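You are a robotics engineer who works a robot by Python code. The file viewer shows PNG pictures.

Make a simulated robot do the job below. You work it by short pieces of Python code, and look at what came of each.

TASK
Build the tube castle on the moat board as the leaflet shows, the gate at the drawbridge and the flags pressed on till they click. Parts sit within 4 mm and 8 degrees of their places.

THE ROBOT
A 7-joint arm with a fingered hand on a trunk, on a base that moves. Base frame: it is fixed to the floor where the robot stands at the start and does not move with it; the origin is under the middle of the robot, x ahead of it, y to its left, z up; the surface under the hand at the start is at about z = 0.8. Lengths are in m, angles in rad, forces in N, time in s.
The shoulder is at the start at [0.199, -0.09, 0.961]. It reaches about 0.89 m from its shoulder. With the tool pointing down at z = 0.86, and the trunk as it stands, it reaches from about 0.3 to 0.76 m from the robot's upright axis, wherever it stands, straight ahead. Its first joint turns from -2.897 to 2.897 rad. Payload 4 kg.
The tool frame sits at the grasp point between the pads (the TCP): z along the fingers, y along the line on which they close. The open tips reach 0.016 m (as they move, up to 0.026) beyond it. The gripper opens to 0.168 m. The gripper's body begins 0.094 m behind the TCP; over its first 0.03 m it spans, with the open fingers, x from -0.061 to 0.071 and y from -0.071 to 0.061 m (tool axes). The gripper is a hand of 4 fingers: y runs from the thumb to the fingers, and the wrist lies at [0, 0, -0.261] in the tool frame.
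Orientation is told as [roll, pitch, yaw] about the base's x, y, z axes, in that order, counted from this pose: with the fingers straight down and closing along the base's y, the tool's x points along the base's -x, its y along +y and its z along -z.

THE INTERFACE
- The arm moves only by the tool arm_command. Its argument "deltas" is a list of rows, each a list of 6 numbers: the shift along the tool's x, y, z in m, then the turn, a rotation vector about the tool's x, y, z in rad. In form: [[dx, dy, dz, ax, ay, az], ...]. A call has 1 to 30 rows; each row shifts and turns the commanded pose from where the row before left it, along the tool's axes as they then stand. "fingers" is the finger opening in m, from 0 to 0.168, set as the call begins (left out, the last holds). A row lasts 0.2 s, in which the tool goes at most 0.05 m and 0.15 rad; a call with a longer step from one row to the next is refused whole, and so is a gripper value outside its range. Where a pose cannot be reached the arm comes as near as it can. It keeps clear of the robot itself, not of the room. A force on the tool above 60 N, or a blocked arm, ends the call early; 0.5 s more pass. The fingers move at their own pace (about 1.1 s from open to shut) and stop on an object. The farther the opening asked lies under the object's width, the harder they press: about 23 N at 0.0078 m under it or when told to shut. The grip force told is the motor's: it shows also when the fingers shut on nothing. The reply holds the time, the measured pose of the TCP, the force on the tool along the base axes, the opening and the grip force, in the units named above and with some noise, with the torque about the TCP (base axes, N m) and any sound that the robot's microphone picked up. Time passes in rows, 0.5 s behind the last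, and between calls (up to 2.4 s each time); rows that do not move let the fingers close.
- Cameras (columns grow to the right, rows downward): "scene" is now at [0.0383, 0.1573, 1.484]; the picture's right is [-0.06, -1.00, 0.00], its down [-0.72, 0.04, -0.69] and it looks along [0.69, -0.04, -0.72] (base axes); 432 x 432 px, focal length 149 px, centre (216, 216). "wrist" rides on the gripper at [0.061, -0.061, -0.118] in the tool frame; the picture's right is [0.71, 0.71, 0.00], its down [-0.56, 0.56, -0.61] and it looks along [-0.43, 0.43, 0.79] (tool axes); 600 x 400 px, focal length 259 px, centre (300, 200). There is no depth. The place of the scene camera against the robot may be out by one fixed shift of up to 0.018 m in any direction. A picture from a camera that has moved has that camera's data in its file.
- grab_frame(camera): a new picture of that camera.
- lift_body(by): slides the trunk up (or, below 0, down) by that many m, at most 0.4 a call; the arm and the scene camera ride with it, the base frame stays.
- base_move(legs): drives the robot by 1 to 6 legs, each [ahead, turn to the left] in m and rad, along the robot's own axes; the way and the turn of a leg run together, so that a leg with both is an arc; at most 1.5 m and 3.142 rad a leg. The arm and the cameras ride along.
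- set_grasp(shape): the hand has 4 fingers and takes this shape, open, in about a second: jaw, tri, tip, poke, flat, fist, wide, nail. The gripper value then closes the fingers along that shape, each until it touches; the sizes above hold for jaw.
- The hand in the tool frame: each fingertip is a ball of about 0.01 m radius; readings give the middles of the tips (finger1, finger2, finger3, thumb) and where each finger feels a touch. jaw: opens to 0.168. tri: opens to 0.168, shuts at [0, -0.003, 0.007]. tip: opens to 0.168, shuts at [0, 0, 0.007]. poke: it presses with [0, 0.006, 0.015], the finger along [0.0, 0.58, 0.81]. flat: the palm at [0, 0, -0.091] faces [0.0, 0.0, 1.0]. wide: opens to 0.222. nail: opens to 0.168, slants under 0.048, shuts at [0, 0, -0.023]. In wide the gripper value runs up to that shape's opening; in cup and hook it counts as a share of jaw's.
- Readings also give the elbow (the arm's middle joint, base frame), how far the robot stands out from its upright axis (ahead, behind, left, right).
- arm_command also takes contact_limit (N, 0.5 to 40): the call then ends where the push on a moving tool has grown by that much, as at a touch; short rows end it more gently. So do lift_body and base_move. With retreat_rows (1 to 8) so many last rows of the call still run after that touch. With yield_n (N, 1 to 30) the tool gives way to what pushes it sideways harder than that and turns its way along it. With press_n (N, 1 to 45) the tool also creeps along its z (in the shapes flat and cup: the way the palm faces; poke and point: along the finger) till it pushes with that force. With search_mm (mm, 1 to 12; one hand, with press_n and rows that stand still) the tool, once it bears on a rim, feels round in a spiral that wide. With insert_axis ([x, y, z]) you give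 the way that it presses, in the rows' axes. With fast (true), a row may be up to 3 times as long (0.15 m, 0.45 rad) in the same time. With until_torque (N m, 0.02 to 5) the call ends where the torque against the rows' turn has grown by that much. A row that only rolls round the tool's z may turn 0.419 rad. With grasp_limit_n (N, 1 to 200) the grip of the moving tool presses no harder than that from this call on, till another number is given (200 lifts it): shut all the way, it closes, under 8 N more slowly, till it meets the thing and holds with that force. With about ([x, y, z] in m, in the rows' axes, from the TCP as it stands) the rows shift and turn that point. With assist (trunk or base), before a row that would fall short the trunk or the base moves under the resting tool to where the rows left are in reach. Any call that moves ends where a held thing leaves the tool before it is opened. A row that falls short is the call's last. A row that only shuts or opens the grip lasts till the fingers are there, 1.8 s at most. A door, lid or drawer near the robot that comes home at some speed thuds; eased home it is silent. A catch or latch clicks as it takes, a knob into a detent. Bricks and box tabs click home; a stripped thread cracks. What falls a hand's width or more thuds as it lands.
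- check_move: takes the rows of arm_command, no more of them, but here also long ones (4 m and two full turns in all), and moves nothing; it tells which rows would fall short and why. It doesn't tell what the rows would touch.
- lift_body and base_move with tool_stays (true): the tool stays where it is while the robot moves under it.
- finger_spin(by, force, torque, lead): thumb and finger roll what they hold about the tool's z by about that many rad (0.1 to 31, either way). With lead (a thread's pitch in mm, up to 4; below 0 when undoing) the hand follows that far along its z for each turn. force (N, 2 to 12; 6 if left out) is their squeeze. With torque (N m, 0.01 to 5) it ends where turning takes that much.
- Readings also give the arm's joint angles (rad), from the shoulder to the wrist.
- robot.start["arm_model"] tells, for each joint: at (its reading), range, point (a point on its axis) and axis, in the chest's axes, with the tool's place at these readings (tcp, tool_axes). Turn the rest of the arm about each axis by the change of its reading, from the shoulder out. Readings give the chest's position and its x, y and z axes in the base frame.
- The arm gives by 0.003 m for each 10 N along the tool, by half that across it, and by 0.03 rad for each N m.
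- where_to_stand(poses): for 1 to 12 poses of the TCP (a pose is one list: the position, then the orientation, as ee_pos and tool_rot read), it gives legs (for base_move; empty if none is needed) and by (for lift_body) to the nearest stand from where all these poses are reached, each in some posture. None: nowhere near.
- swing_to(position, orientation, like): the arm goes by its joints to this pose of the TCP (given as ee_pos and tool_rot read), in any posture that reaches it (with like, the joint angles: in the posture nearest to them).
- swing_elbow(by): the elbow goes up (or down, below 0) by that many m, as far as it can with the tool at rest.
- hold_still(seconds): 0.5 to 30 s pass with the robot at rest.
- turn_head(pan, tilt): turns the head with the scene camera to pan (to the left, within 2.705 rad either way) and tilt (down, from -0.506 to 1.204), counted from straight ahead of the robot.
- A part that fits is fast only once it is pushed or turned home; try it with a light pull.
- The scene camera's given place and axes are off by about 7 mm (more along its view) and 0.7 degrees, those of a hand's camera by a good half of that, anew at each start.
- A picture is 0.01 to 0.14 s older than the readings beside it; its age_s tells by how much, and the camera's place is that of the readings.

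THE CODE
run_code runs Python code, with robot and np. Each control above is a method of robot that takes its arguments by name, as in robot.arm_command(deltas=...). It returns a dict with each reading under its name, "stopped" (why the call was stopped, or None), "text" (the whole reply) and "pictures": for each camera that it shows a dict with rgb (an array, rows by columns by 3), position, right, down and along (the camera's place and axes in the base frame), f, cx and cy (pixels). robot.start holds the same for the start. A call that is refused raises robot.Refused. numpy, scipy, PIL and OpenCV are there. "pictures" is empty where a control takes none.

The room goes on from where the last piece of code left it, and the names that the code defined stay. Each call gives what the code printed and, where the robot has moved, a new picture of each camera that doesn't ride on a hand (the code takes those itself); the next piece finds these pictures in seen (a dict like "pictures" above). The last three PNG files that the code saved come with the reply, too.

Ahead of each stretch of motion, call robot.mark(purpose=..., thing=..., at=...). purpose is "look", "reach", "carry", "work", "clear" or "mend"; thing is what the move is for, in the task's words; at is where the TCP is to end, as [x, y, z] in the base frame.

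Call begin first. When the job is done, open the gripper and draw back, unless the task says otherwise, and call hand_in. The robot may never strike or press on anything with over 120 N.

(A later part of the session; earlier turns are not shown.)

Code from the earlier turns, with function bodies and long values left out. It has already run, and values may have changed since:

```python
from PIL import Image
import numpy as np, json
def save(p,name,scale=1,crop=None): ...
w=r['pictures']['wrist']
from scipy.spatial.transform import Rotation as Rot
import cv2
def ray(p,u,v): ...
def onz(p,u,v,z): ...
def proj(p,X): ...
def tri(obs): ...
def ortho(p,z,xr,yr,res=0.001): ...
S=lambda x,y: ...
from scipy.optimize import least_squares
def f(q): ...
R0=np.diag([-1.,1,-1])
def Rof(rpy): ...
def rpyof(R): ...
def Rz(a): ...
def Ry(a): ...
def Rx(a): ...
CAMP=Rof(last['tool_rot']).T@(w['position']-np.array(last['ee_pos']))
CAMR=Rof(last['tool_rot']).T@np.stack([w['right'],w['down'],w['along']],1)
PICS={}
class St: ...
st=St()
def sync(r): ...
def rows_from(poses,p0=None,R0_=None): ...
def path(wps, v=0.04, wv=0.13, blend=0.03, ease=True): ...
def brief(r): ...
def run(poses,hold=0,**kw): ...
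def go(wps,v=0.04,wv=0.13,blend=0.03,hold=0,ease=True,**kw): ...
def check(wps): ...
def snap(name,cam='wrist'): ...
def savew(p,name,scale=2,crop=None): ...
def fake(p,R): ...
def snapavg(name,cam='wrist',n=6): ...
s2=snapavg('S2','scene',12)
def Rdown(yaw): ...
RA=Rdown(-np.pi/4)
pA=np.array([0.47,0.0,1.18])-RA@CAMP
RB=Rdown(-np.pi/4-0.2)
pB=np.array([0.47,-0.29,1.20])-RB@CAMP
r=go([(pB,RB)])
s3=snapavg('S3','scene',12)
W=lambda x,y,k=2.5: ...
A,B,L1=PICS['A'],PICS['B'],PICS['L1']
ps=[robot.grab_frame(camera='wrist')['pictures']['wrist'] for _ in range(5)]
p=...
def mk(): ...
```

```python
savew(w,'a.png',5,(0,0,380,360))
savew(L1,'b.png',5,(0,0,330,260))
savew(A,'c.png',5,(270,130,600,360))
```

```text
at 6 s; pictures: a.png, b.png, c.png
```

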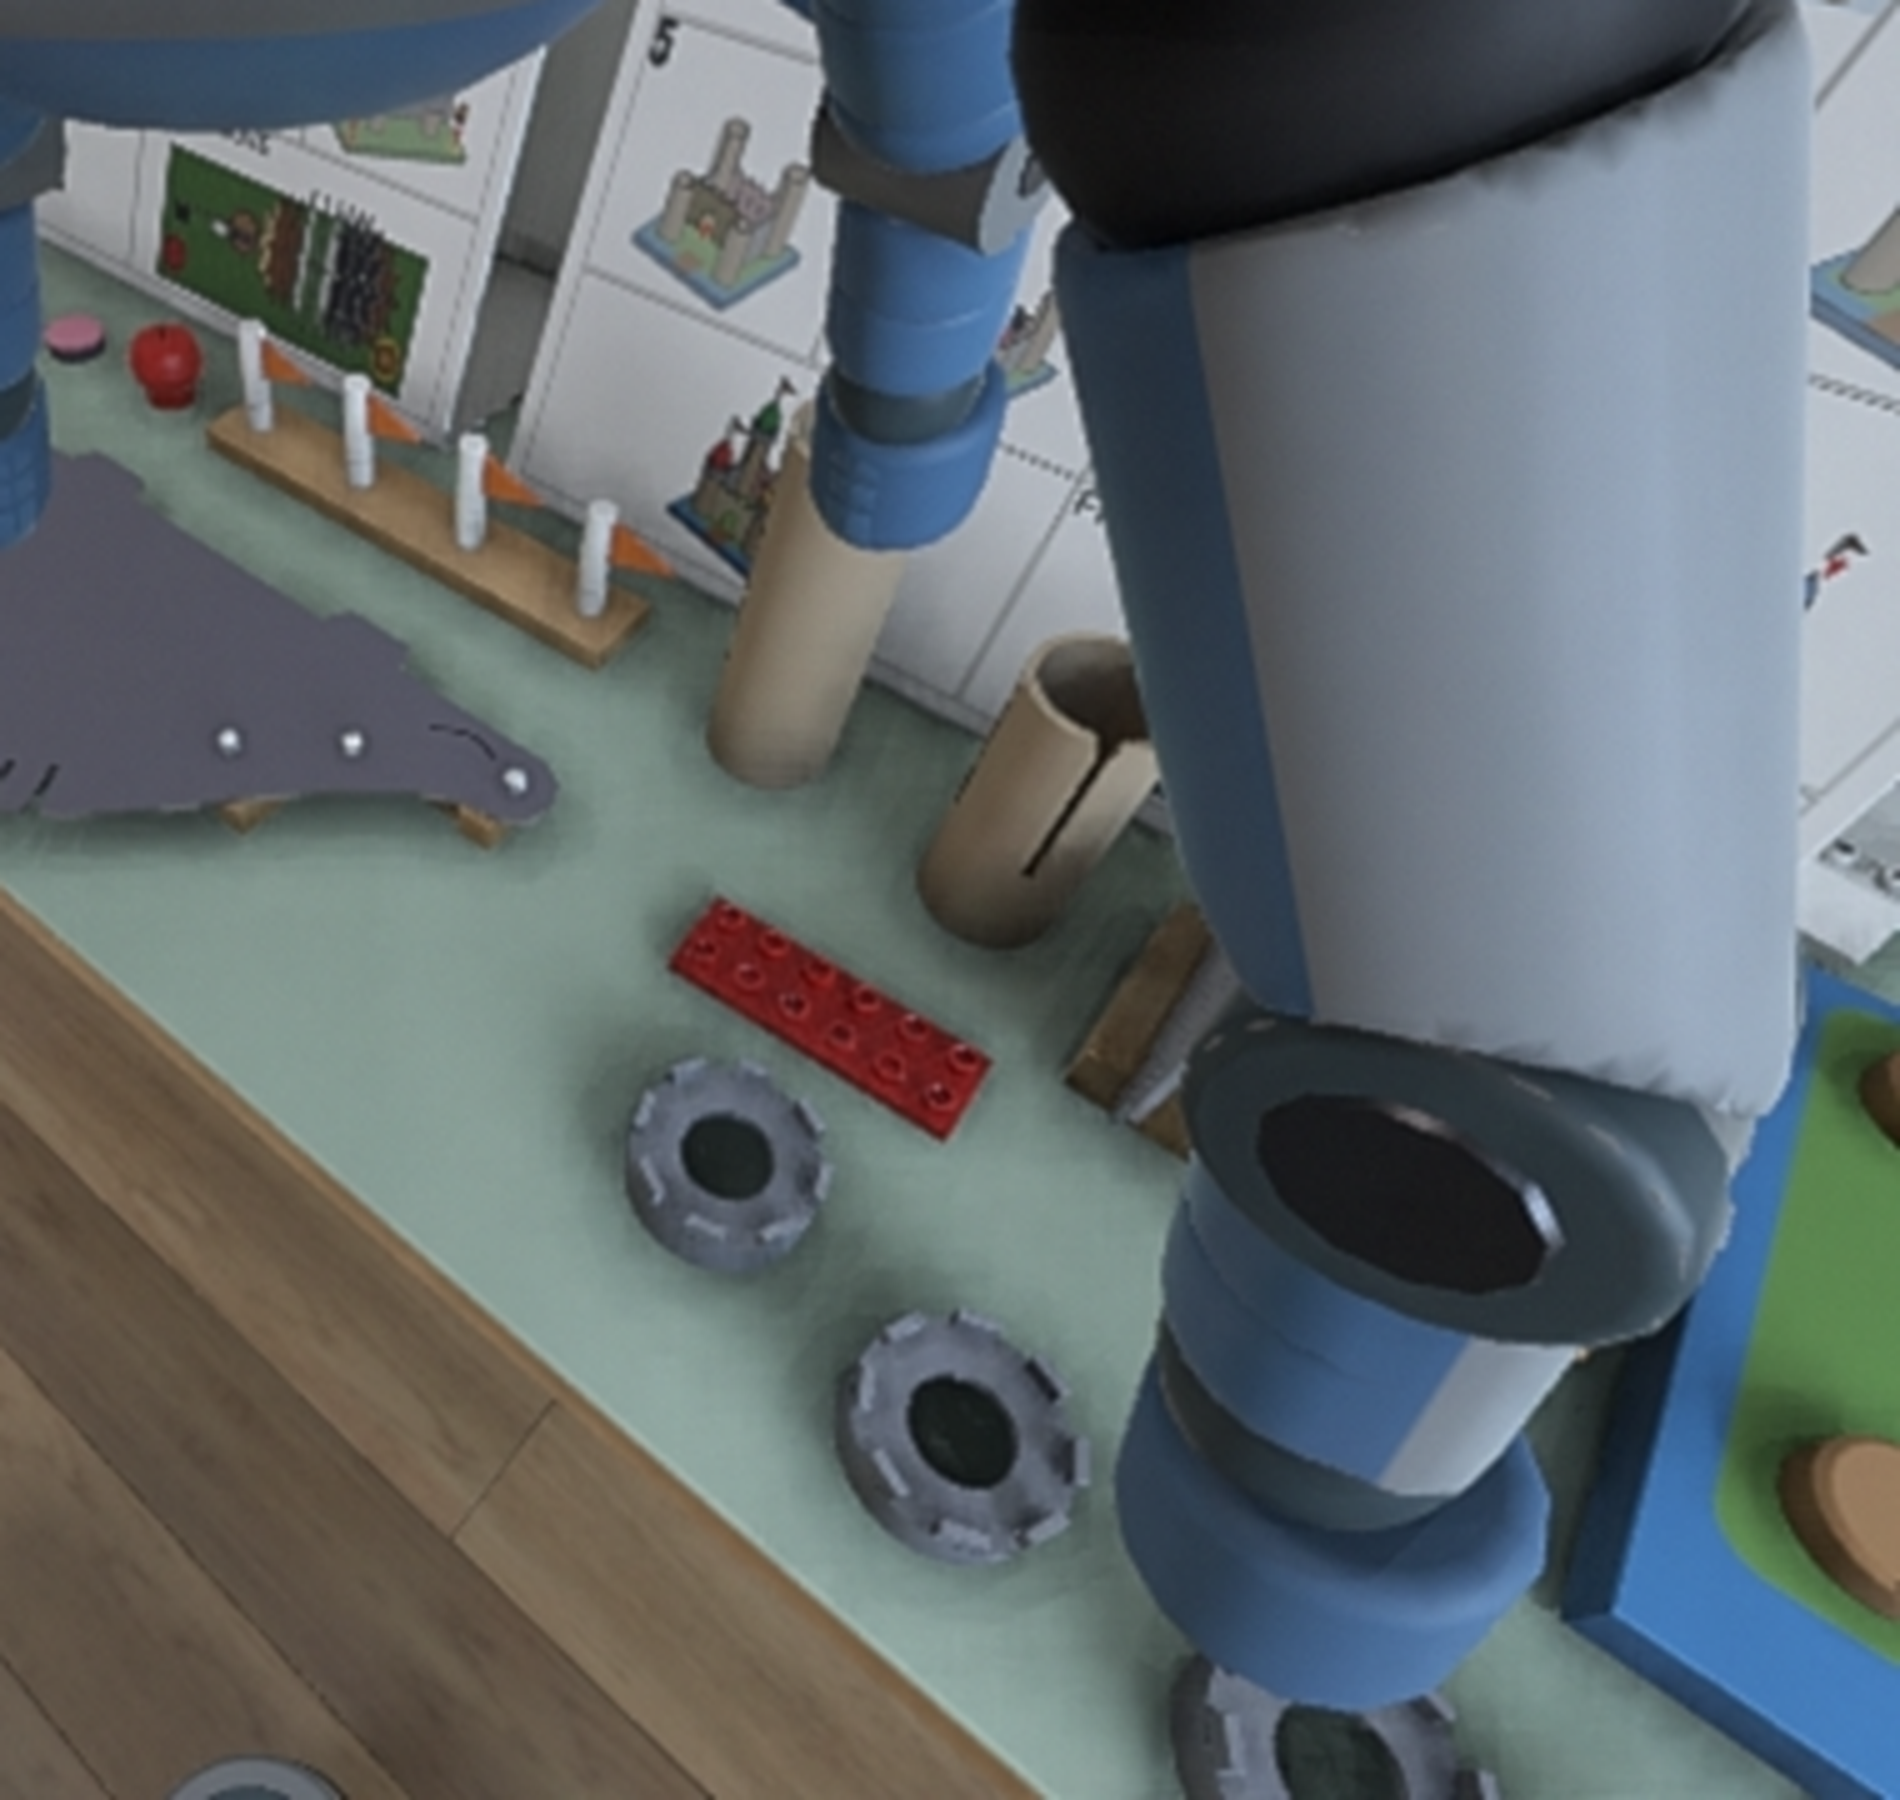

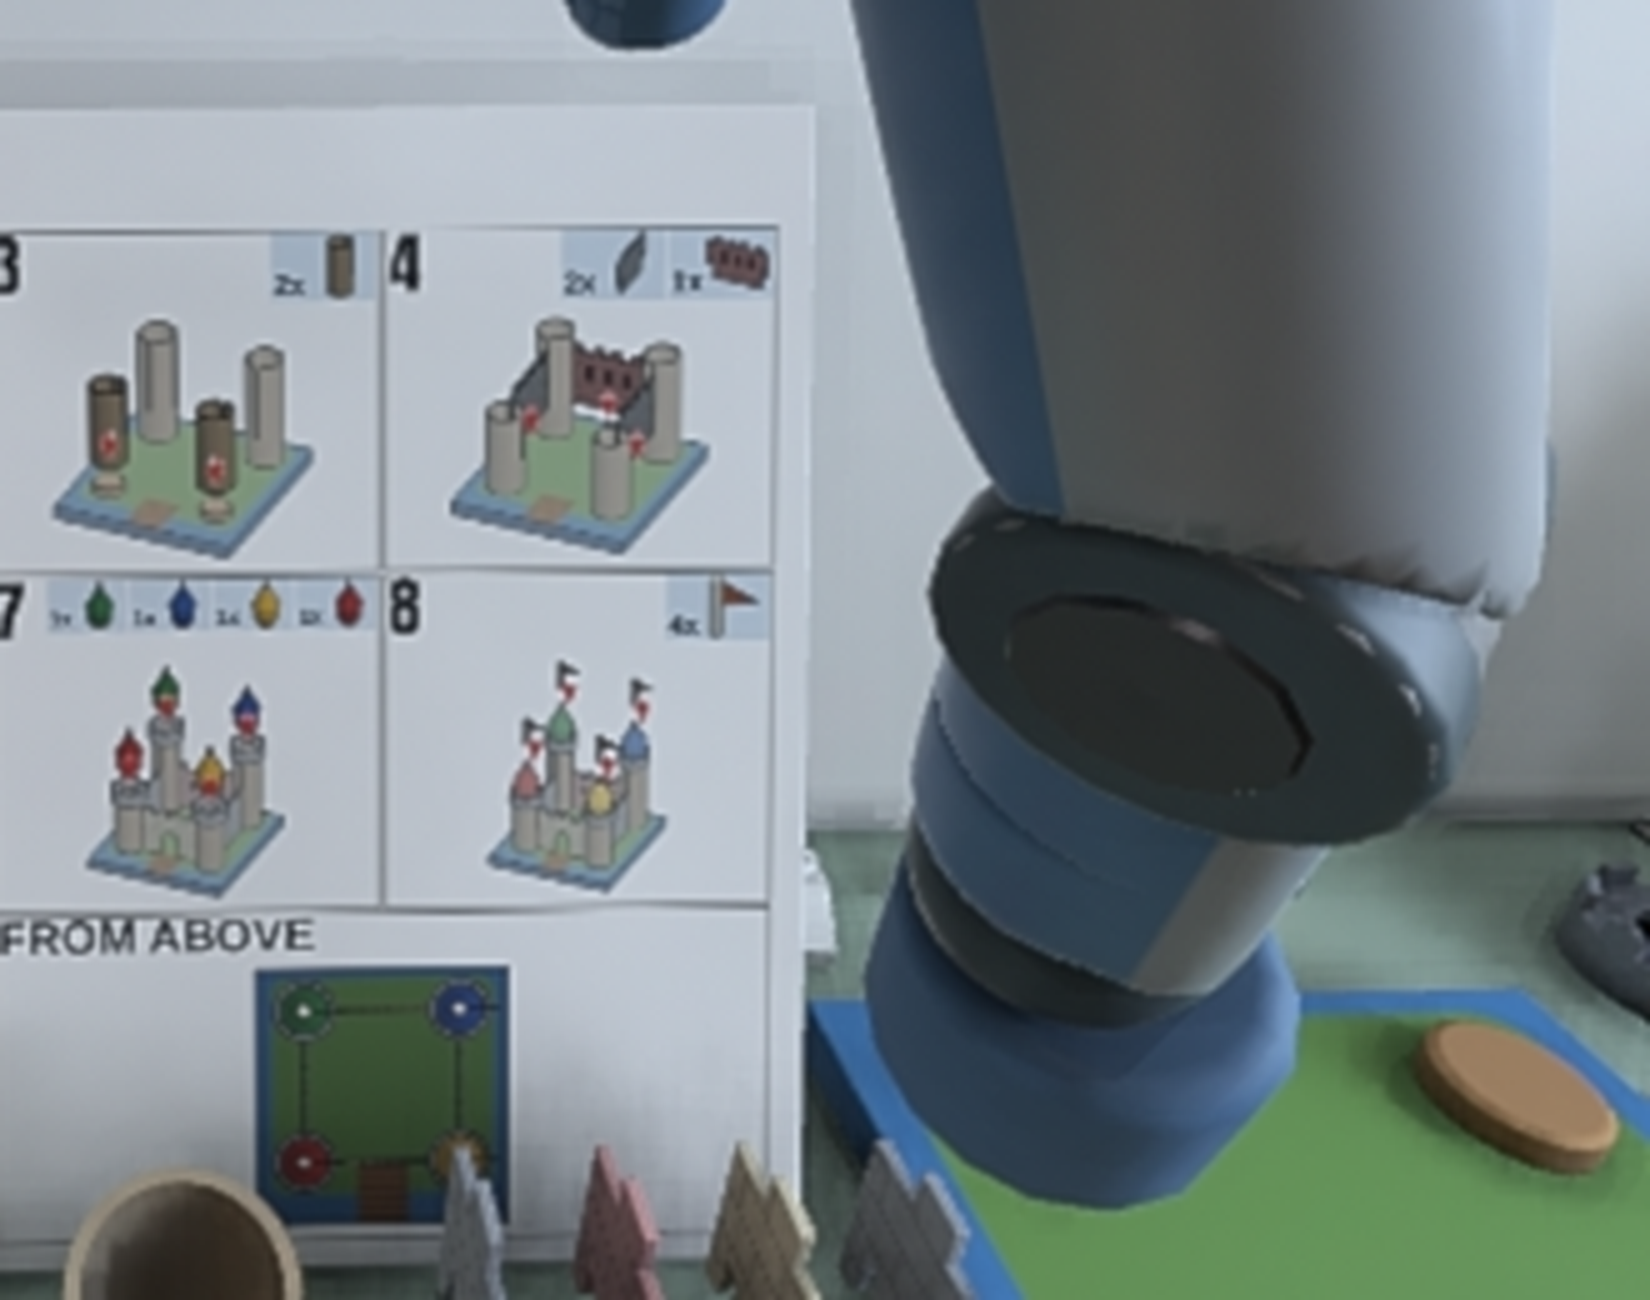

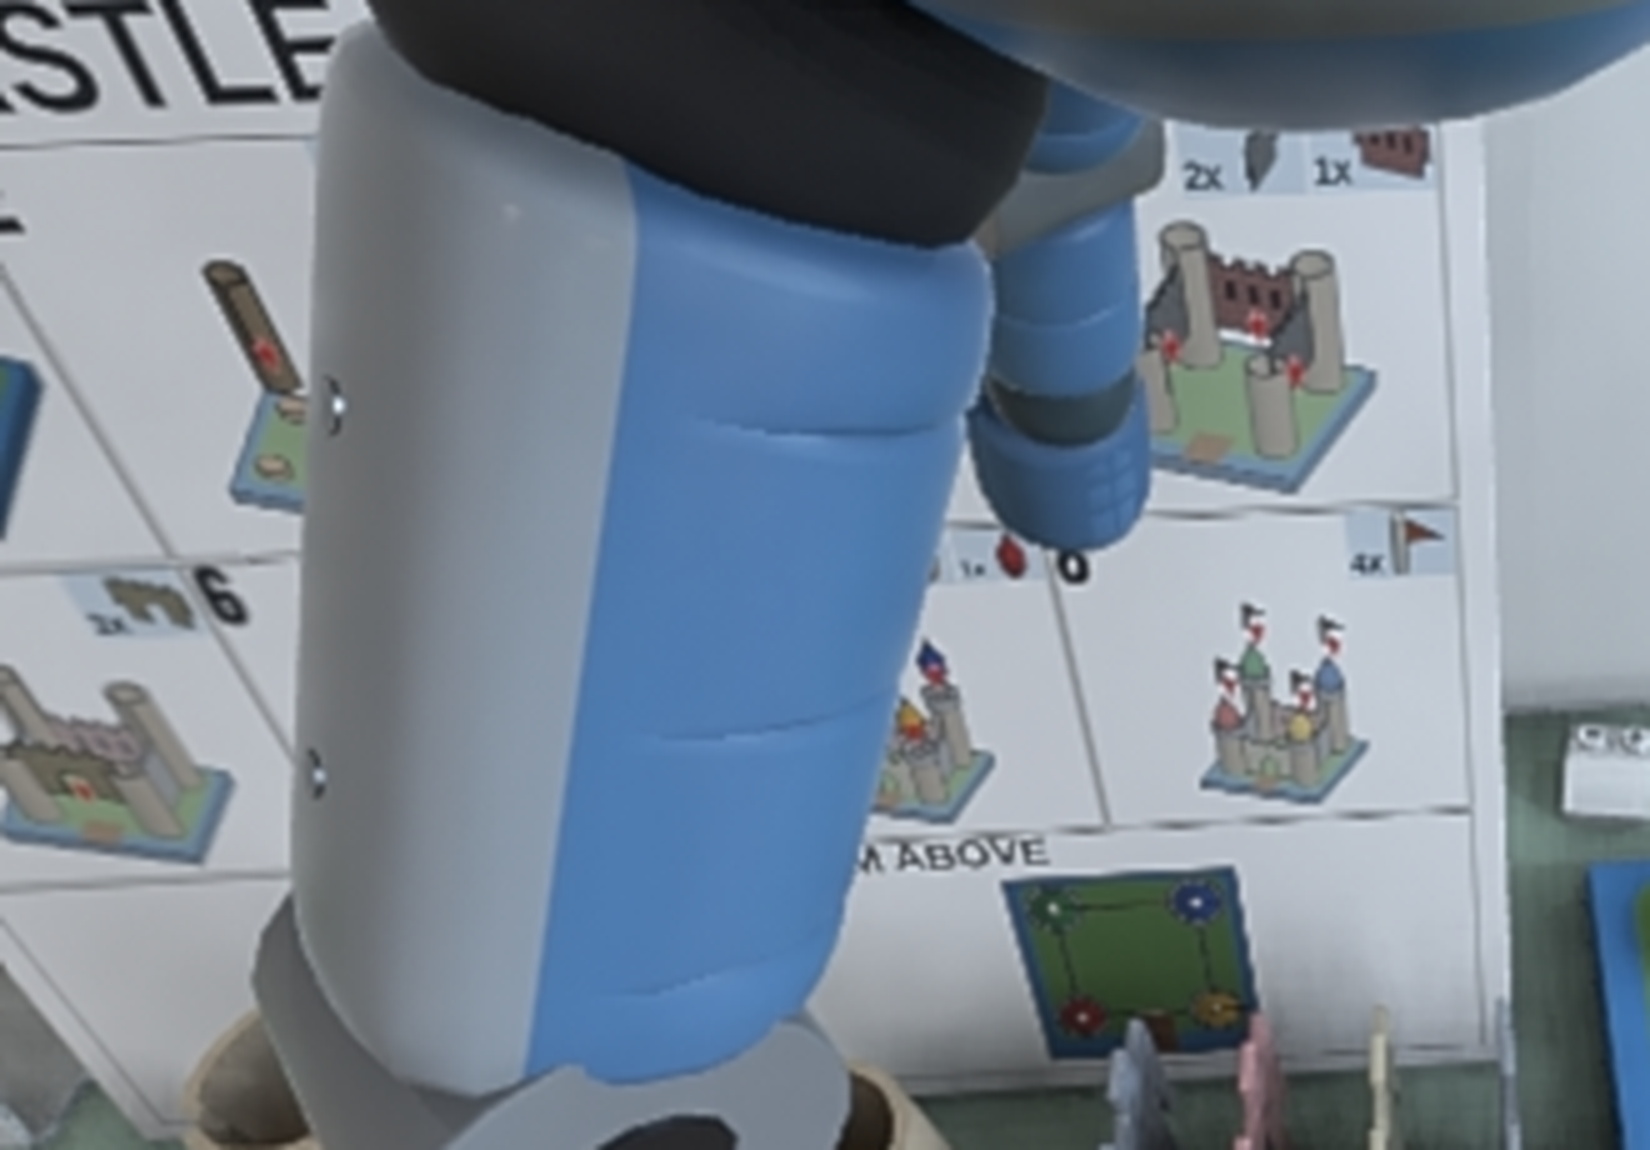

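```python
def Zf(name,crop,k): return lambda x,y:(name,crop[2]-x/k,crop[3]-y/k)
a1=Zf('A',(0,0,300,220),5); b1=Zf('B',(150,0,450,220),5); a2=Zf('A',(240,0,600,220),5); a3=Zf('A',(270,130,600,360),5)
w1=Zf('W0',(0,0,380,360),5); l1=Zf('L1',(0,0,330,260),5); l2=Zf('L1',(170,70,440,220),6)
OBS={
'cBR':[a1(724,129),b1(481,203),l1(1523,988)],
'cFL':[a1(192,975),w1(1610,1613)],
'brBR':[a1(659,666),b1(233,792)],
'brFR':[a1(756,935),b1(240,1058)],
'pBR':[a1(656,212),b1(362,306),l1(1519,1086)],
'stud':[a1(1478,399),b1(1074,357)],
'pl1':[a2(979,847),w1(965,1056)],
'pl2':[a2(966,922),w1(938,1095)],
'pl3':[a2(912,855),w1(915,1026)],
'pl4':[a2(833,941),w1(843,1033)],
'nose':[a2(256,946),w1(514,778)],
'slotS':[a2(919,618),w1(1029,875)],
'flag4':[a2(185,507),w1(601,510)],
'lg':[a3(1053,908),l1(304,1011)],
'lb':[a3(1196,903),l1(459,1009)],
'lr':[a3(1082,1017),l1(304,1163)],
'l8':[a3(1469,810),l1(768,906)],
'l4':[a3(1456,499),l1(772,571)],
'l78':[a3(1109,826),l1(381,906)],
'lar':[a3(1258,325),l1(608,403)],
'l56':[a3(174,560),l2(163,455)],
'lar2':[a3(265,353),l2(372,240)],
'l5ar':[a3(83,790),w1(706,226)],
'l5c':[a3(203,862),w1(720,309)],
'l8bl':[a3(1333,645),l1(643,708),w1(1834,568)],
}
CAMP0=np.array([0.061,-0.061,-0.118])
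CAL=np.zeros(8)
def cal(p,c=None):
    c=CAL if c is None else c
    C=np.stack([p['right'],p['down'],p['along']],1); C=Rot.from_matrix(C).as_matrix()
    C2=C@Rot.from_rotvec(c[3:6]).as_matrix()
    q=dict(p); q.update(position=p['position']+C@c[:3],right=C2[:,0],down=C2[:,1],along=C2[:,2],f=p['f']*(1+c[6]))
    return q
def BA(OBS,pri=(0.003,0.003,0.003,0.006,0.006,0.006,0.001),verbose=True):
    names=list(OBS); X0=np.array([tri([(PICS[n],u,v) for n,u,v in OBS[k]])[0] for k in names])
    def res(x):
        c=x[:7]; X=x[7:].reshape(-1,3); cs={n:cal(PICS[n],c) for n in {o[0] for k in names for o in OBS[k]}}
        return np.r_[np.concatenate([(proj(cs[n],X[i])-[u,v])/0.35 for i,k in enumerate(names) for n,u,v in OBS[k]]),c/np.array(pri)]
    o=least_squares(res,np.r_[np.zeros(7),X0.ravel()],loss='soft_l1',x_scale='jac')
    sd=np.sqrt(np.diag(np.linalg.inv(o.jac.T@o.jac)))
    print('cal',o.x[:7],'\nsd',sd[:7],'rms px',np.sqrt(np.mean(o.fun[:-7]**2))*0.35)
    X=dict(zip(names,o.x[7:].reshape(-1,3)))
    if verbose:
        for k in names: print(k,X[k],[np.round(proj(cal(PICS[n],o.x[:7]),X[k])-[u,v],1).tolist() for n,u,v in OBS[k]])
    return o.x[:7],X
c,X=BA(OBS)
c2,_=BA(OBS,pri=(0.003,0.003,0.003,0.006,0.006,0.006,0.02),verbose=False)
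```

```text
cal [-0.002  -0.0065  0.0054  0.0015  0.0042  0.0004  0.0001] 
sd [0.0009 0.0008 0.0006 0.0026 0.0014 0.0011 0.001 ] rms px 0.1528618870635449
cBR [ 0.7348 -0.2476  0.8147] [[-0.1, -0.2], [0.1, 0.2], [0.1, -0.0]]
cFL [ 0.4921 -0.0435  0.8195] [[0.0, 0.0], [-0.0, -0.0]]
brBR [ 0.5593 -0.1706  0.8172] [[-0.0, -0.2], [0.0, 0.2]]
brFR [ 0.5007 -0.175   0.8175] [[-0.0, 0.1], [-0.0, -0.1]]
pBR [ 0.6949 -0.2081  0.8241] [[0.2, -0.1], [-0.1, -0.1], [-0.1, 0.2]]
stud [ 0.6333 -0.43    0.8197] [[-0.0, -0.2], [0.0, 0.2]]
pl1 [0.5178 0.1283 0.8113] [[0.0, 0.0], [-0.0, -0.0]]
pl2 [0.5022 0.1276 0.8103] [[-0.1, -0.1], [0.0, 0.2]]
pl3 [0.5159 0.144  0.8117] [[-0.1, -0.0], [0.0, 0.1]]
pl4 [0.4982 0.1576 0.8123] [[0.1, 0.1], [-0.0, -0.1]]
nose [0.496  0.2872 0.8204] [[0.1, 0.1], [-0.0, -0.3]]
slotS [0.5634 0.145  0.8411] [[-0.1, -0.1], [0.0, 0.1]]
flag4 [0.5847 0.3292 0.8579] [[-0.0, -0.0], [0.0, 0.1]]
lg [0.6681 0.1272 0.8668] [[-0.0, -0.1], [0.0, 0.1]]
lb [0.6711 0.0874 0.8657] [[0.0, 0.2], [-0.0, -0.2]]
lr [0.6546 0.1264 0.8284] [[0.0, 0.1], [-0.0, -0.1]]
l8 [0.6848 0.0093 0.8906] [[-0.0, -0.1], [0.0, 0.1]]
l4 [0.7158 0.0109 0.9721] [[-0.1, -0.7], [0.1, 0.9]]
l78 [0.6798 0.1079 0.8906] [[0.0, 0.2], [-0.0, -0.2]]
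lar [0.7272 0.0539 1.0122] [[-0.0, -0.2], [0.0, 0.3]]
l56 [0.6951 0.3081 0.9731] [[0.0, 0.3], [-0.0, -0.3]]
lar2 [0.7124 0.2646 1.0156] [[0.0, 0.0], [-0.0, -0.0]]
l5ar [0.6704 0.361  0.9178] [[-0.0, -0.0], [0.0, 0.0]]
l5c [0.6642 0.3449 0.8948] [[-0.0, -0.0], [0.0, 0.0]]
l8bl [0.7008 0.0429 0.9387] [[-0.1, -0.1], [0.2, -0.1], [-0.1, 0.1]]
cal [-0.0019 -0.0066  0.0035  0.001   0.0039  0.0005  0.006 ] 
sd [0.0009 0.0008 0.0023 0.0026 0.0014 0.0011 0.0069] rms px 0.15457187057448793
at 6 s; pictures: none, as the robot has not moved
```

```python
CAL[:7]=c
B2=snap('B2')
print(B2['position']-B['position'],B2['along']-B['along'],np.abs(B2['rgb'].astype(float)-B['rgb']).mean(), np.abs(snap('tmp')['rgb'].astype(float)-B2['rgb']).mean())
print(cv2.phaseCorrelate(B2['rgb'][0:200,180:400,1].astype(np.float32),B['rgb'][0:200,180:400,1].astype(np.float32)))
CAMR0=np.array([[0.70711,-0.5583,-0.434],[0.70711,0.5583,0.434],[0,-0.6138,0.7895]]); CAMR0=Rot.from_matrix(CAMR0).as_matrix()
def toolcam(c=None):
    return cal(dict(position=CAMP0,right=CAMR0[:,0],down=CAMR0[:,1],along=CAMR0[:,2],f=259.1,cx=300,cy=200),c)
def overlay(p,name,curves,crop=(0,0,600,400),k=2.5,cam=None,gamma=1):
    im=np.array(Image.fromarray(p['rgb']).crop(crop).resize((int((crop[2]-crop[0])*k),int((crop[3]-crop[1])*k)),Image.LANCZOS))
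    if gamma!=1: im=(255*(im/255.)**gamma).astype(np.uint8)
    cam=cal(p) if cam is None else cam
    cols=[(255,0,0),(0,255,0),(255,255,0),(255,0,255),(0,255,255)]
    for i,cv in enumerate(curves):
        cv=np.atleast_2d(cv); uv=(proj(cam,cv) if cv.shape[1]==3 else cv); uv=(uv-[crop[0],crop[1]])*k-0.5
        for q in uv:
            if np.all(np.abs(q)<1e4): cv2.circle(im,(int(q[0]*16),int(q[1]*16)),16 if len(uv)>4 else 40,cols[i%5],-1,cv2.LINE_AA,4)
    Image.fromarray(im).rotate(180).save(name)
def ball(cam,X,r):
    d=X-cam['position'];d/=np.linalg.norm(d);a=np.cross(d,[1,0.3,0.1]);a/=np.linalg.norm(a);b=np.cross(d,a);t=np.linspace(0,2*np.pi,40)[:,None]
    return proj(cam,X+r*(a*np.cos(t)+b*np.sin(t)))
tips=np.array([[0.094,0,0.007],[0,0.094,0.007],[-0.094,0,0.007],[0,-0.094,0.007]])
print(st.r['fingertips'])
overlay(B,'a.png',[np.concatenate([ball(toolcam(cc),X_,0.01) for X_ in tips]) for cc in(np.zeros(7),c)],crop=(40,0,560,330),k=3.2)
```

```text
[ 0.  0. -0.] [0. 0. 0.] 1.7240680555555556 7.991670833333333
((0.49180191265442375, -0.0057771883352870645), 1.001422617816925)
[[0.0936, 0.0004, 0.0074], [-0.0007, 0.0922, 0.0064], [-0.0935, 0.0, 0.007], [0.0002, -0.0936, 0.0071]]
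at 6 s; pictures: a.png
```

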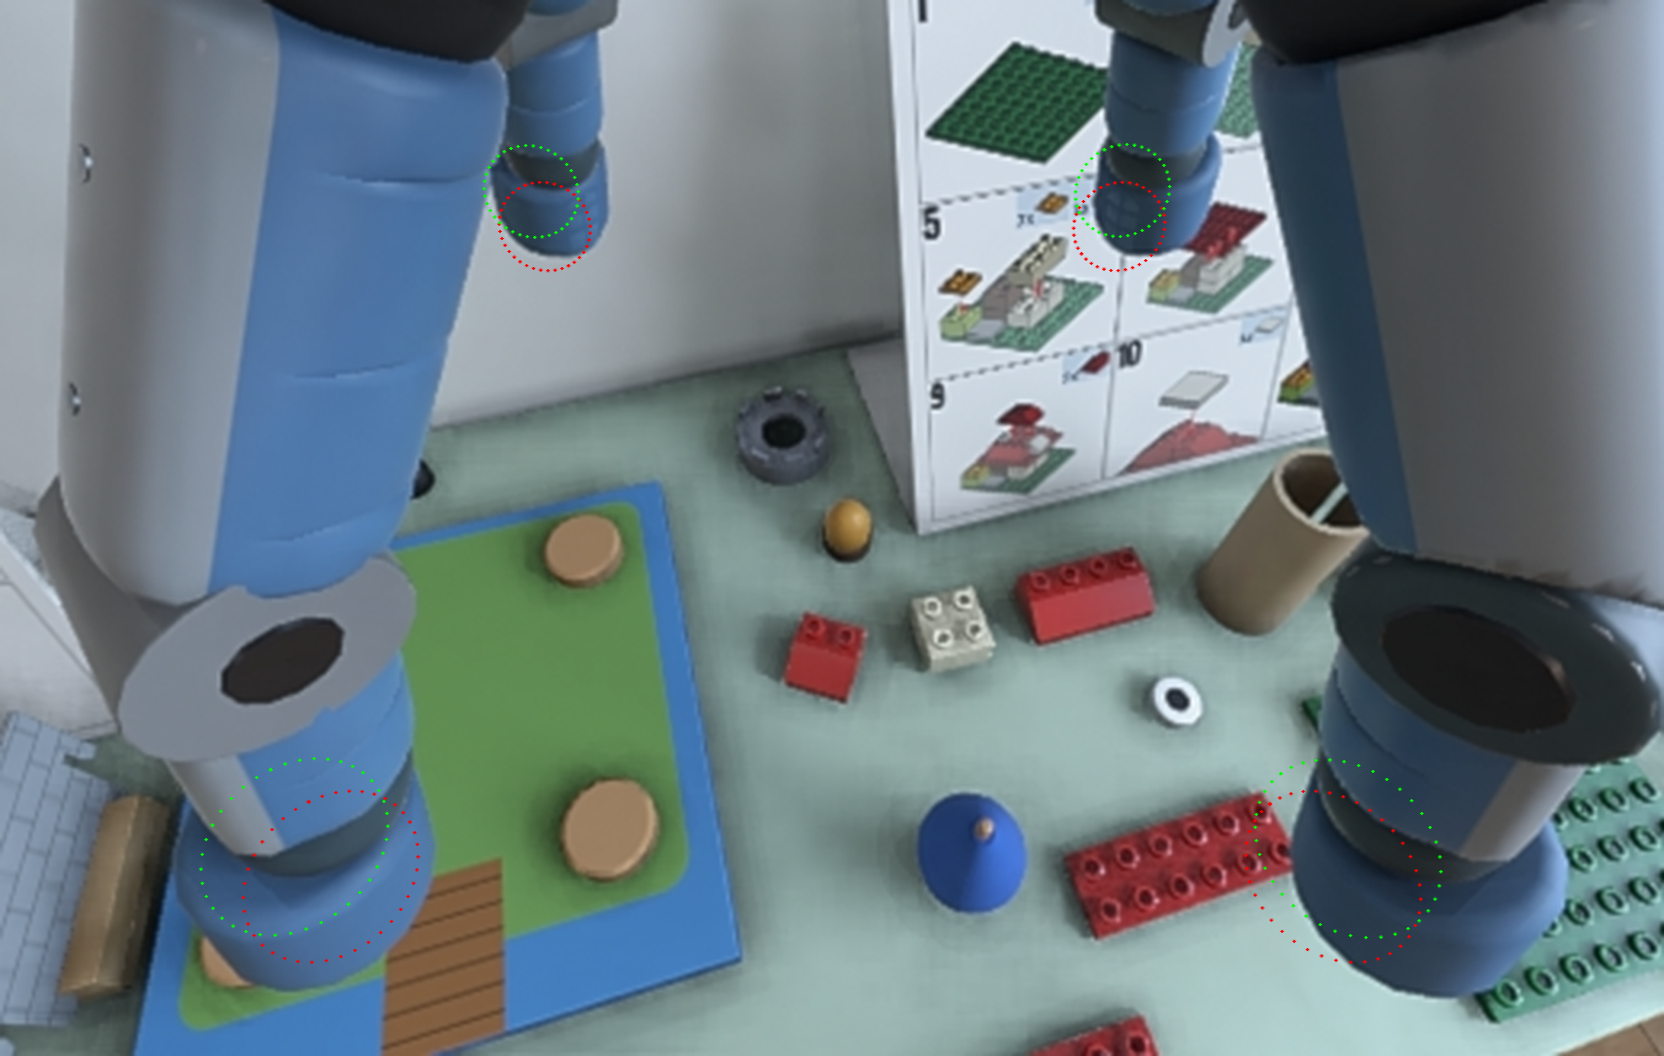

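```python
for i in range(4):
    r=robot.hold_still(seconds=0.5); q=robot.grab_frame(camera='wrist')['pictures']['wrist']
    print(r['t'],r['ee_pos'],r['tool_rot'],q['position'],q['along'],q['right'],r['robot x, y, heading'],r['chest position'],r['joint angles'],r['fingertips'][1])
B3=snapavg('B3')
for box in[(0,200,180,400),(100,250,200,380),(340,400,200,400)]:
    f_=lambda im:im[box[0]:box[1],box[2]:box[3],1].astype(np.float32)
    print(cv2.phaseCorrelate(f_(B['rgb']),f_(B['rgb'])),cv2.phaseCorrelate(f_(B3['rgb']),f_(B['rgb'])))
```

```text
6.7 [0.5521, -0.3094, 1.0866] [0.004, -0.005, -0.986] [ 0.4676 -0.2905  1.2038] [ 0.6076 -0.1232 -0.7846] [0.2011 0.9796 0.0019] [0.0004, 0.0031, 0.002] [-0.0008, -0.0003, 1.0416] [0.62, -0.084, 0.407, 1.009, 0.023, 1.719, -1.141] [-0.0007, 0.0922, 0.0064]
7.2 [0.5521, -0.3093, 1.0866] [0.004, -0.005, -0.986] [ 0.4676 -0.2904  1.2038] [ 0.6076 -0.1232 -0.7846] [0.2011 0.9796 0.0019] [0.0004, 0.0031, 0.002] [-0.0008, -0.0004, 1.0416] [0.62, -0.086, 0.407, 1.009, 0.023, 1.719, -1.141] [-0.0007, 0.0922, 0.0064]
7.7 [0.5521, -0.3093, 1.0866] [0.004, -0.005, -0.986] [ 0.4676 -0.2904  1.2038] [ 0.6076 -0.1232 -0.7846] [0.2011 0.9796 0.0019] [0.0004, 0.0031, 0.002] [-0.0008, -0.0004, 1.0416] [0.62, -0.086, 0.407, 1.009, 0.023, 1.719, -1.141] [-0.0007, 0.0922, 0.0064]
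8.2 [0.5521, -0.3093, 1.0866] [0.004, -0.005, -0.986] [ 0.4676 -0.2904  1.2038] [ 0.6076 -0.1232 -0.7846] [0.2011 0.9796 0.0019] [0.0004, 0.0031, 0.002] [-0.0008, -0.0004, 1.0416] [0.62, -0.086, 0.407, 1.009, 0.023, 1.719, -1.141] [-0.0007, 0.0922, 0.0064]
((0.5, 0.0), 1.0) ((0.34462948967862417, 0.0932652734774706), 1.014443133799235)
((0.0, 0.0), 1.0) ((-0.04414693966781158, 0.11416098393982566), 1.0000980406867133)
((0.0, 0.0), 1.0) ((0.039877360116904015, 0.2506546211785796), 1.0178432184855144)
at 8 s; pictures: scene
```

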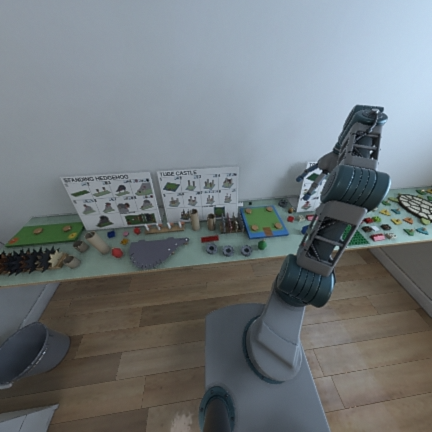

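```python
CAL[:]=0; CAL[:3]=[0.003,-0.004,0.003]; CAL[3:6]=[0,0.004,0]
savew(L1,'a.png',12,(350,0,430,70))
savew(A,'b.png',10,(380,70,580,170))
print('tall1 base',onz(cal(w),*w1(772,738)[1:],0.8),'short1 base',onz(cal(w),*w1(992,882)[1:],0.8),onz(cal(A),*a2(945,575)[1:],0.8))
print('edge',onz(cal(w),*w1(0,897)[1:],0.8),onz(cal(w),*w1(1030,1797)[1:],0.8))
for z in(0.94,0.95,0.96,0.97): print(z,onz(cal(L1),*W(522,915),z))
print('wall',onz(cal(B3),*W(440,507),0.8),onz(cal(B3),*W(770,447),0.8))
```

```text
tall1 base [0.5901 0.2495 0.8   ] short1 base [0.5894 0.1599 0.8   ] [0.5892 0.1656 0.8   ]
edge [0.3495 0.3911 0.8   ] [0.3748 0.0291 0.8   ]
0.94 [0.5822 0.2481 0.94  ]
0.95 [0.5754 0.2441 0.95  ]
0.96 [0.5687 0.2401 0.96  ]
0.97 [0.562  0.2361 0.97  ]
wall [ 0.8185 -0.1094  0.8   ] [ 0.8285 -0.3755  0.8   ]
at 8 s; pictures: a.png, b.png
```

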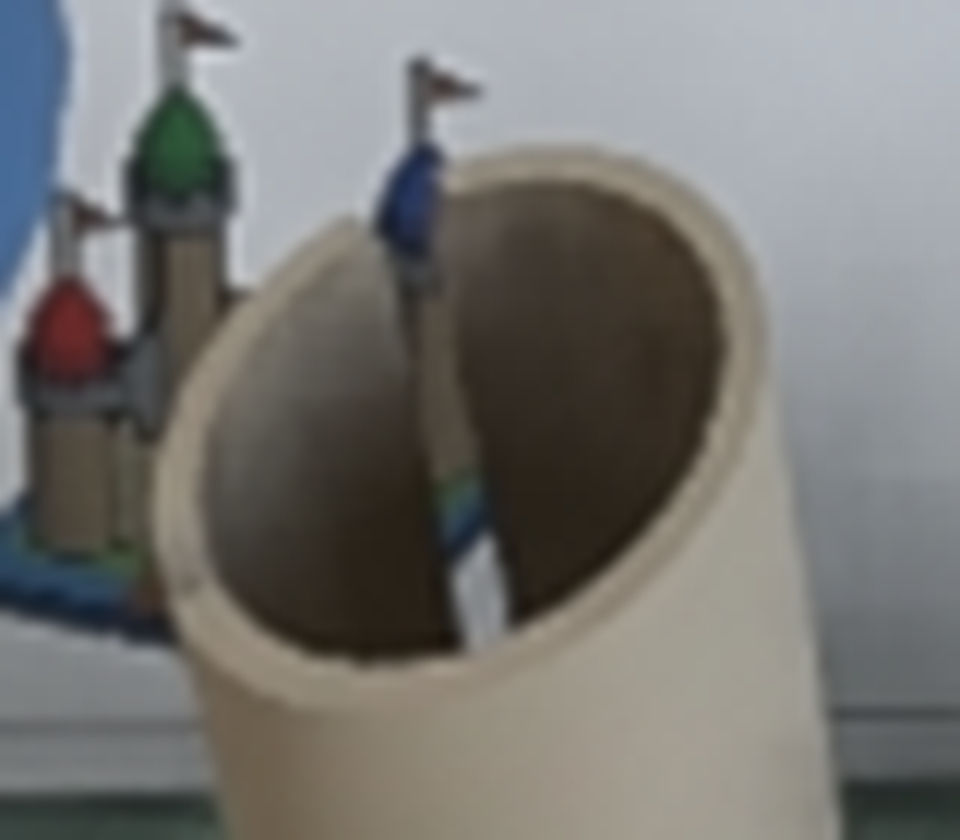

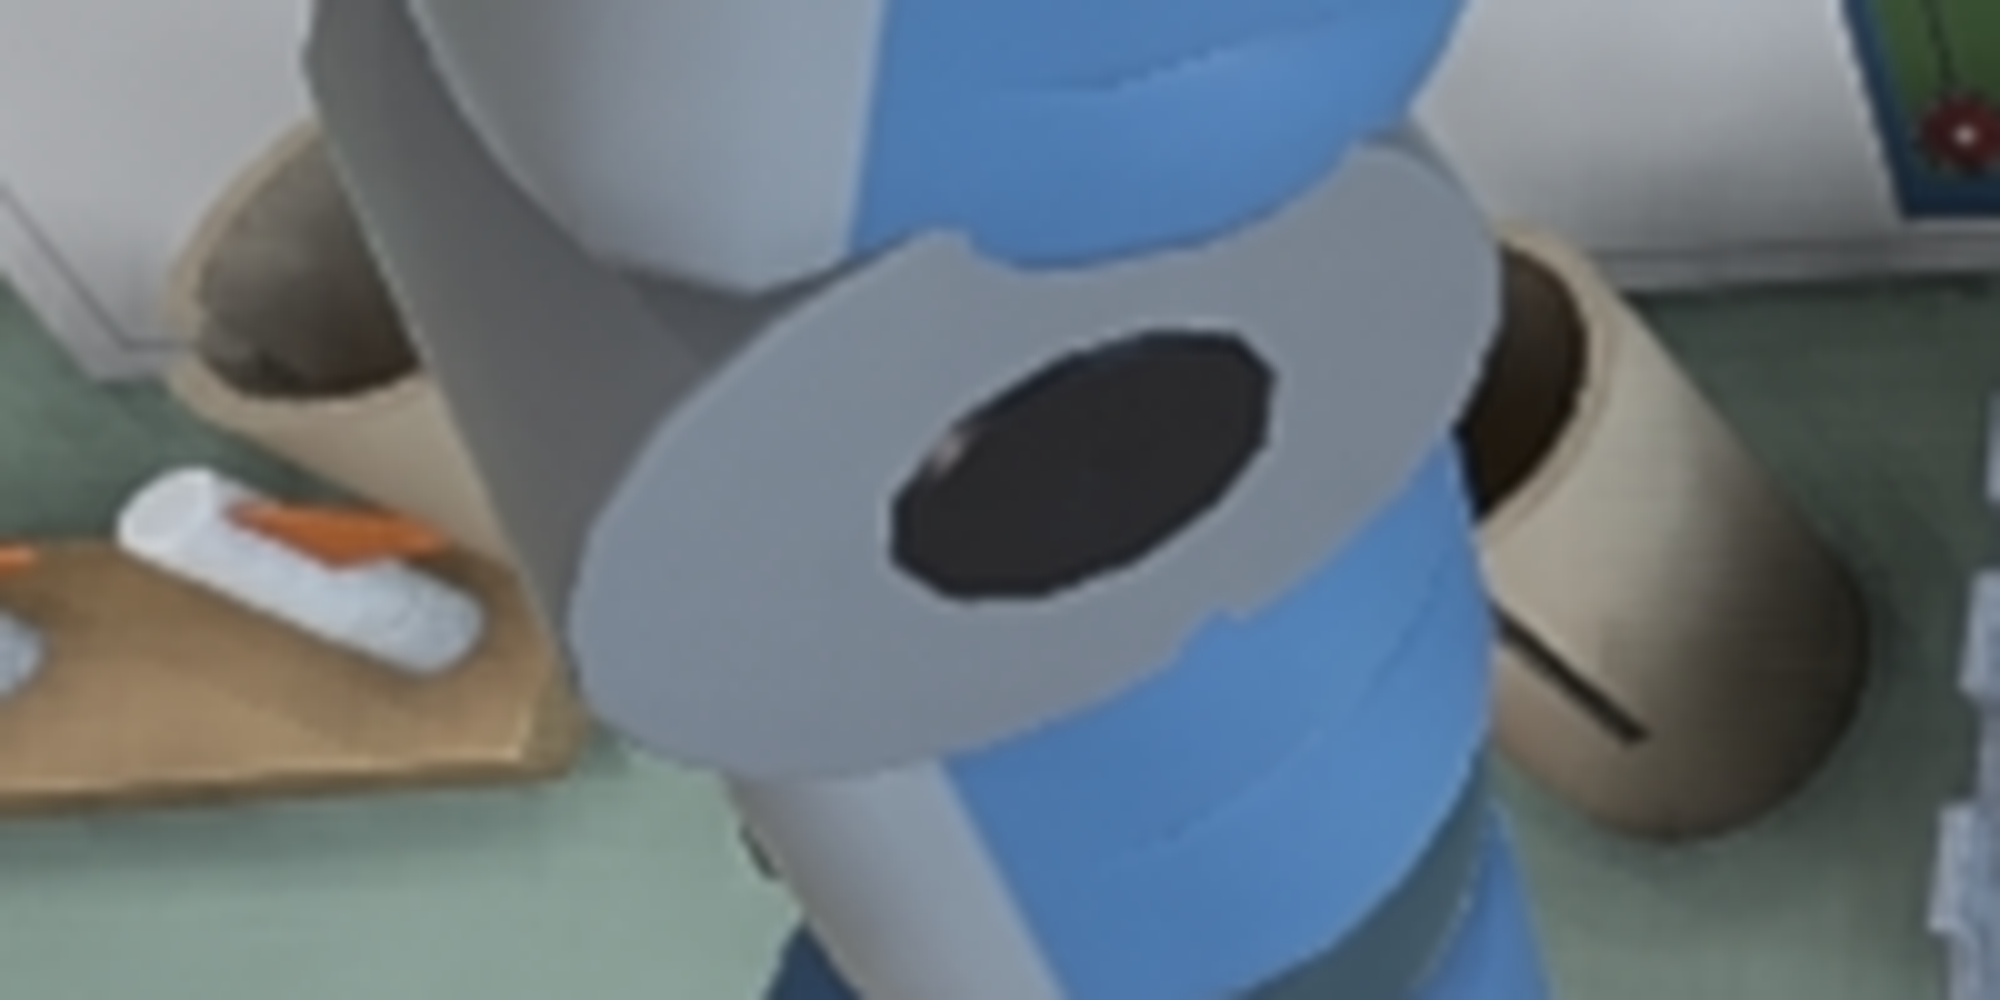

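```python
sync(r)
D=np.deg2rad
def err(p,R): print('   err mm',np.round((st.p-p)*1000,1),'rot',np.round(Rot.from_matrix(st.R@R.T).as_rotvec(),4))
robot.mark(purpose='reach',thing='tall tube',at=[0.588,0.25,0.915])
p1=np.array([0.57,0.17,1.03]);R1=Rdown(D(-40))
r=go([(p1,R1)],hold=2,fingers=0.11); err(p1,R1); print(r['fingertips'],r['joint angles'])
p=snapavg('C'); savew(p,'a.png',2.5)
s4=snapavg('S4','scene'); save(s4,'b.png',8,(240,170,432,270))
```

```text
t 11.6 pos [0.5677, 0.1704, 1.0286] rot [-0.001, 0.001, -0.699] F [-0.5, 0.0, -0.8] T [-0.02, 0.0, -0.01] w 0.1108 gf 0.1 stop None
    ['mean force: [0.26, 0.52, -0.21]', "joints allow a turn about the tool's z of: [3.665, -3.84]"]
   err mm [-2.3  0.4 -1.4] rot [-0.0001  0.0014 -0.0009]
[[0.0634, 0.0004, 0.0069], [0.0003, 0.0645, 0.0066], [-0.0649, 0.0002, 0.0071], [-0.0005, -0.0637, 0.007]] [-0.059, -0.377, 0.211, 1.485, -0.01, 1.445, -0.426]
at 12 s; pictures: scene, a.png, b.png
```

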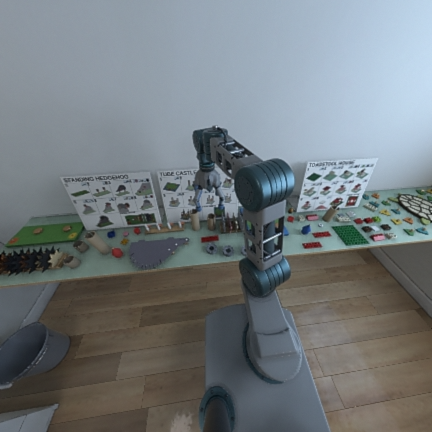

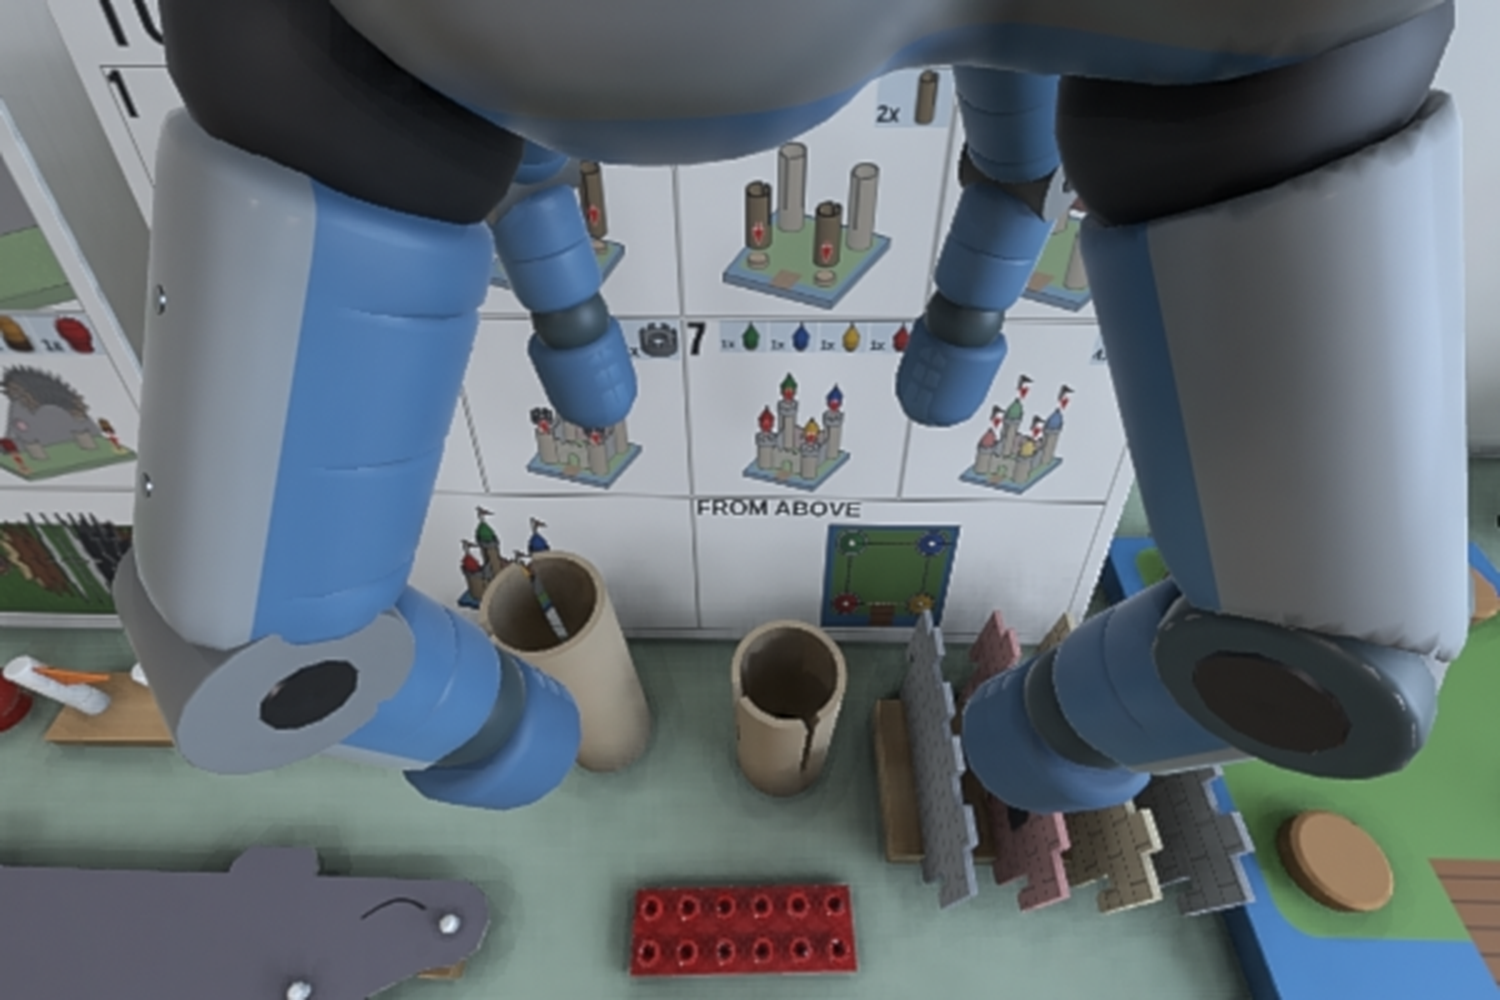

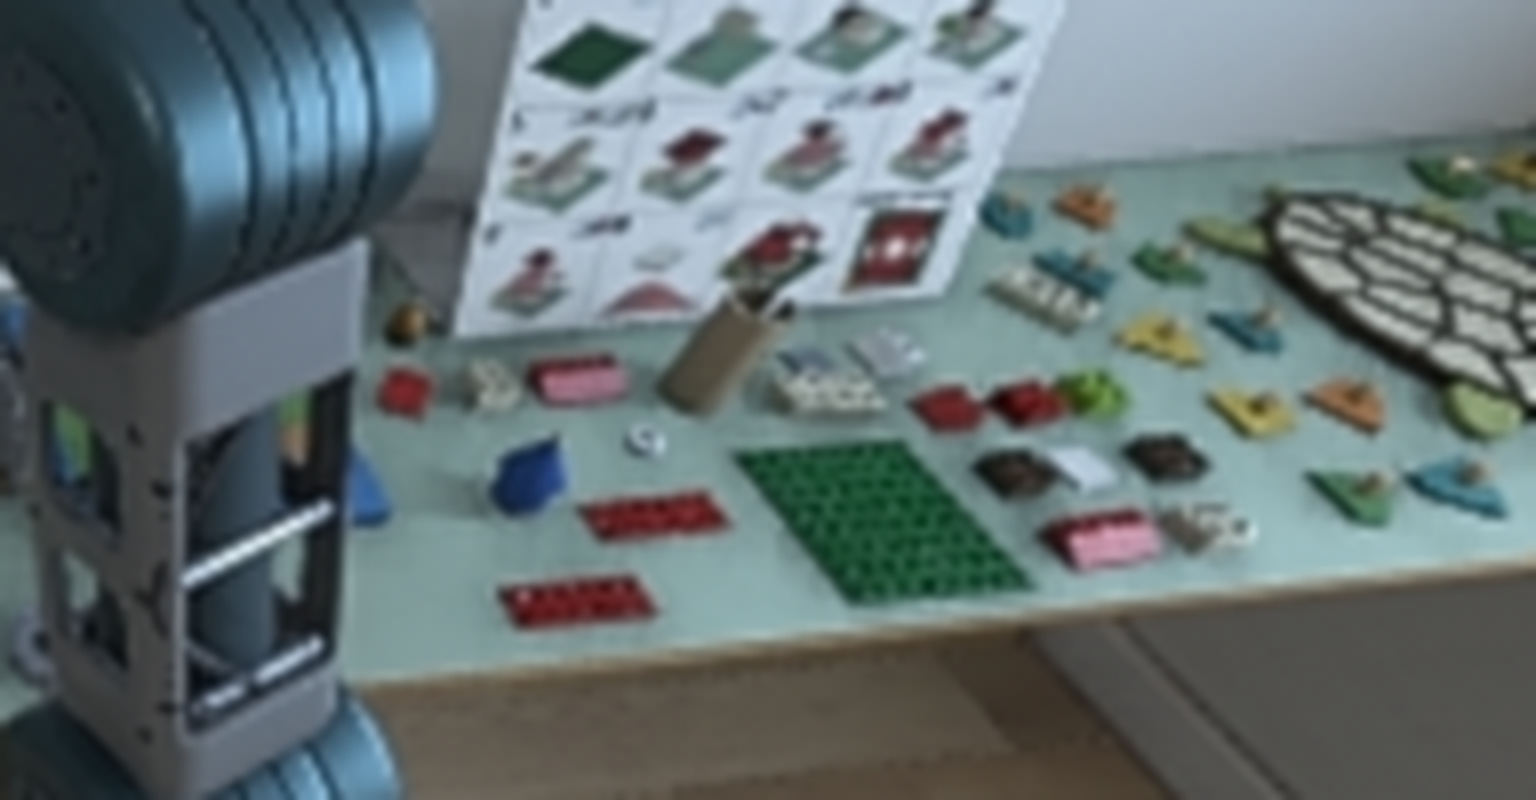

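```python
robot.mark(purpose='look',thing='yellow roof',at=list(st.p))
r=robot.turn_head(pan=-0.95,tilt=0.62); print(r['head pan, tilt'])
s5=snapavg('S5','scene',8); save(s5,'a.png',7,(130,130,350,300))
C=PICS['C']
savew(C,'b.png',6,(180,0,460,220))
```

```text
[-0.949, 0.618]
at 13 s; pictures: scene, a.png, b.png
```

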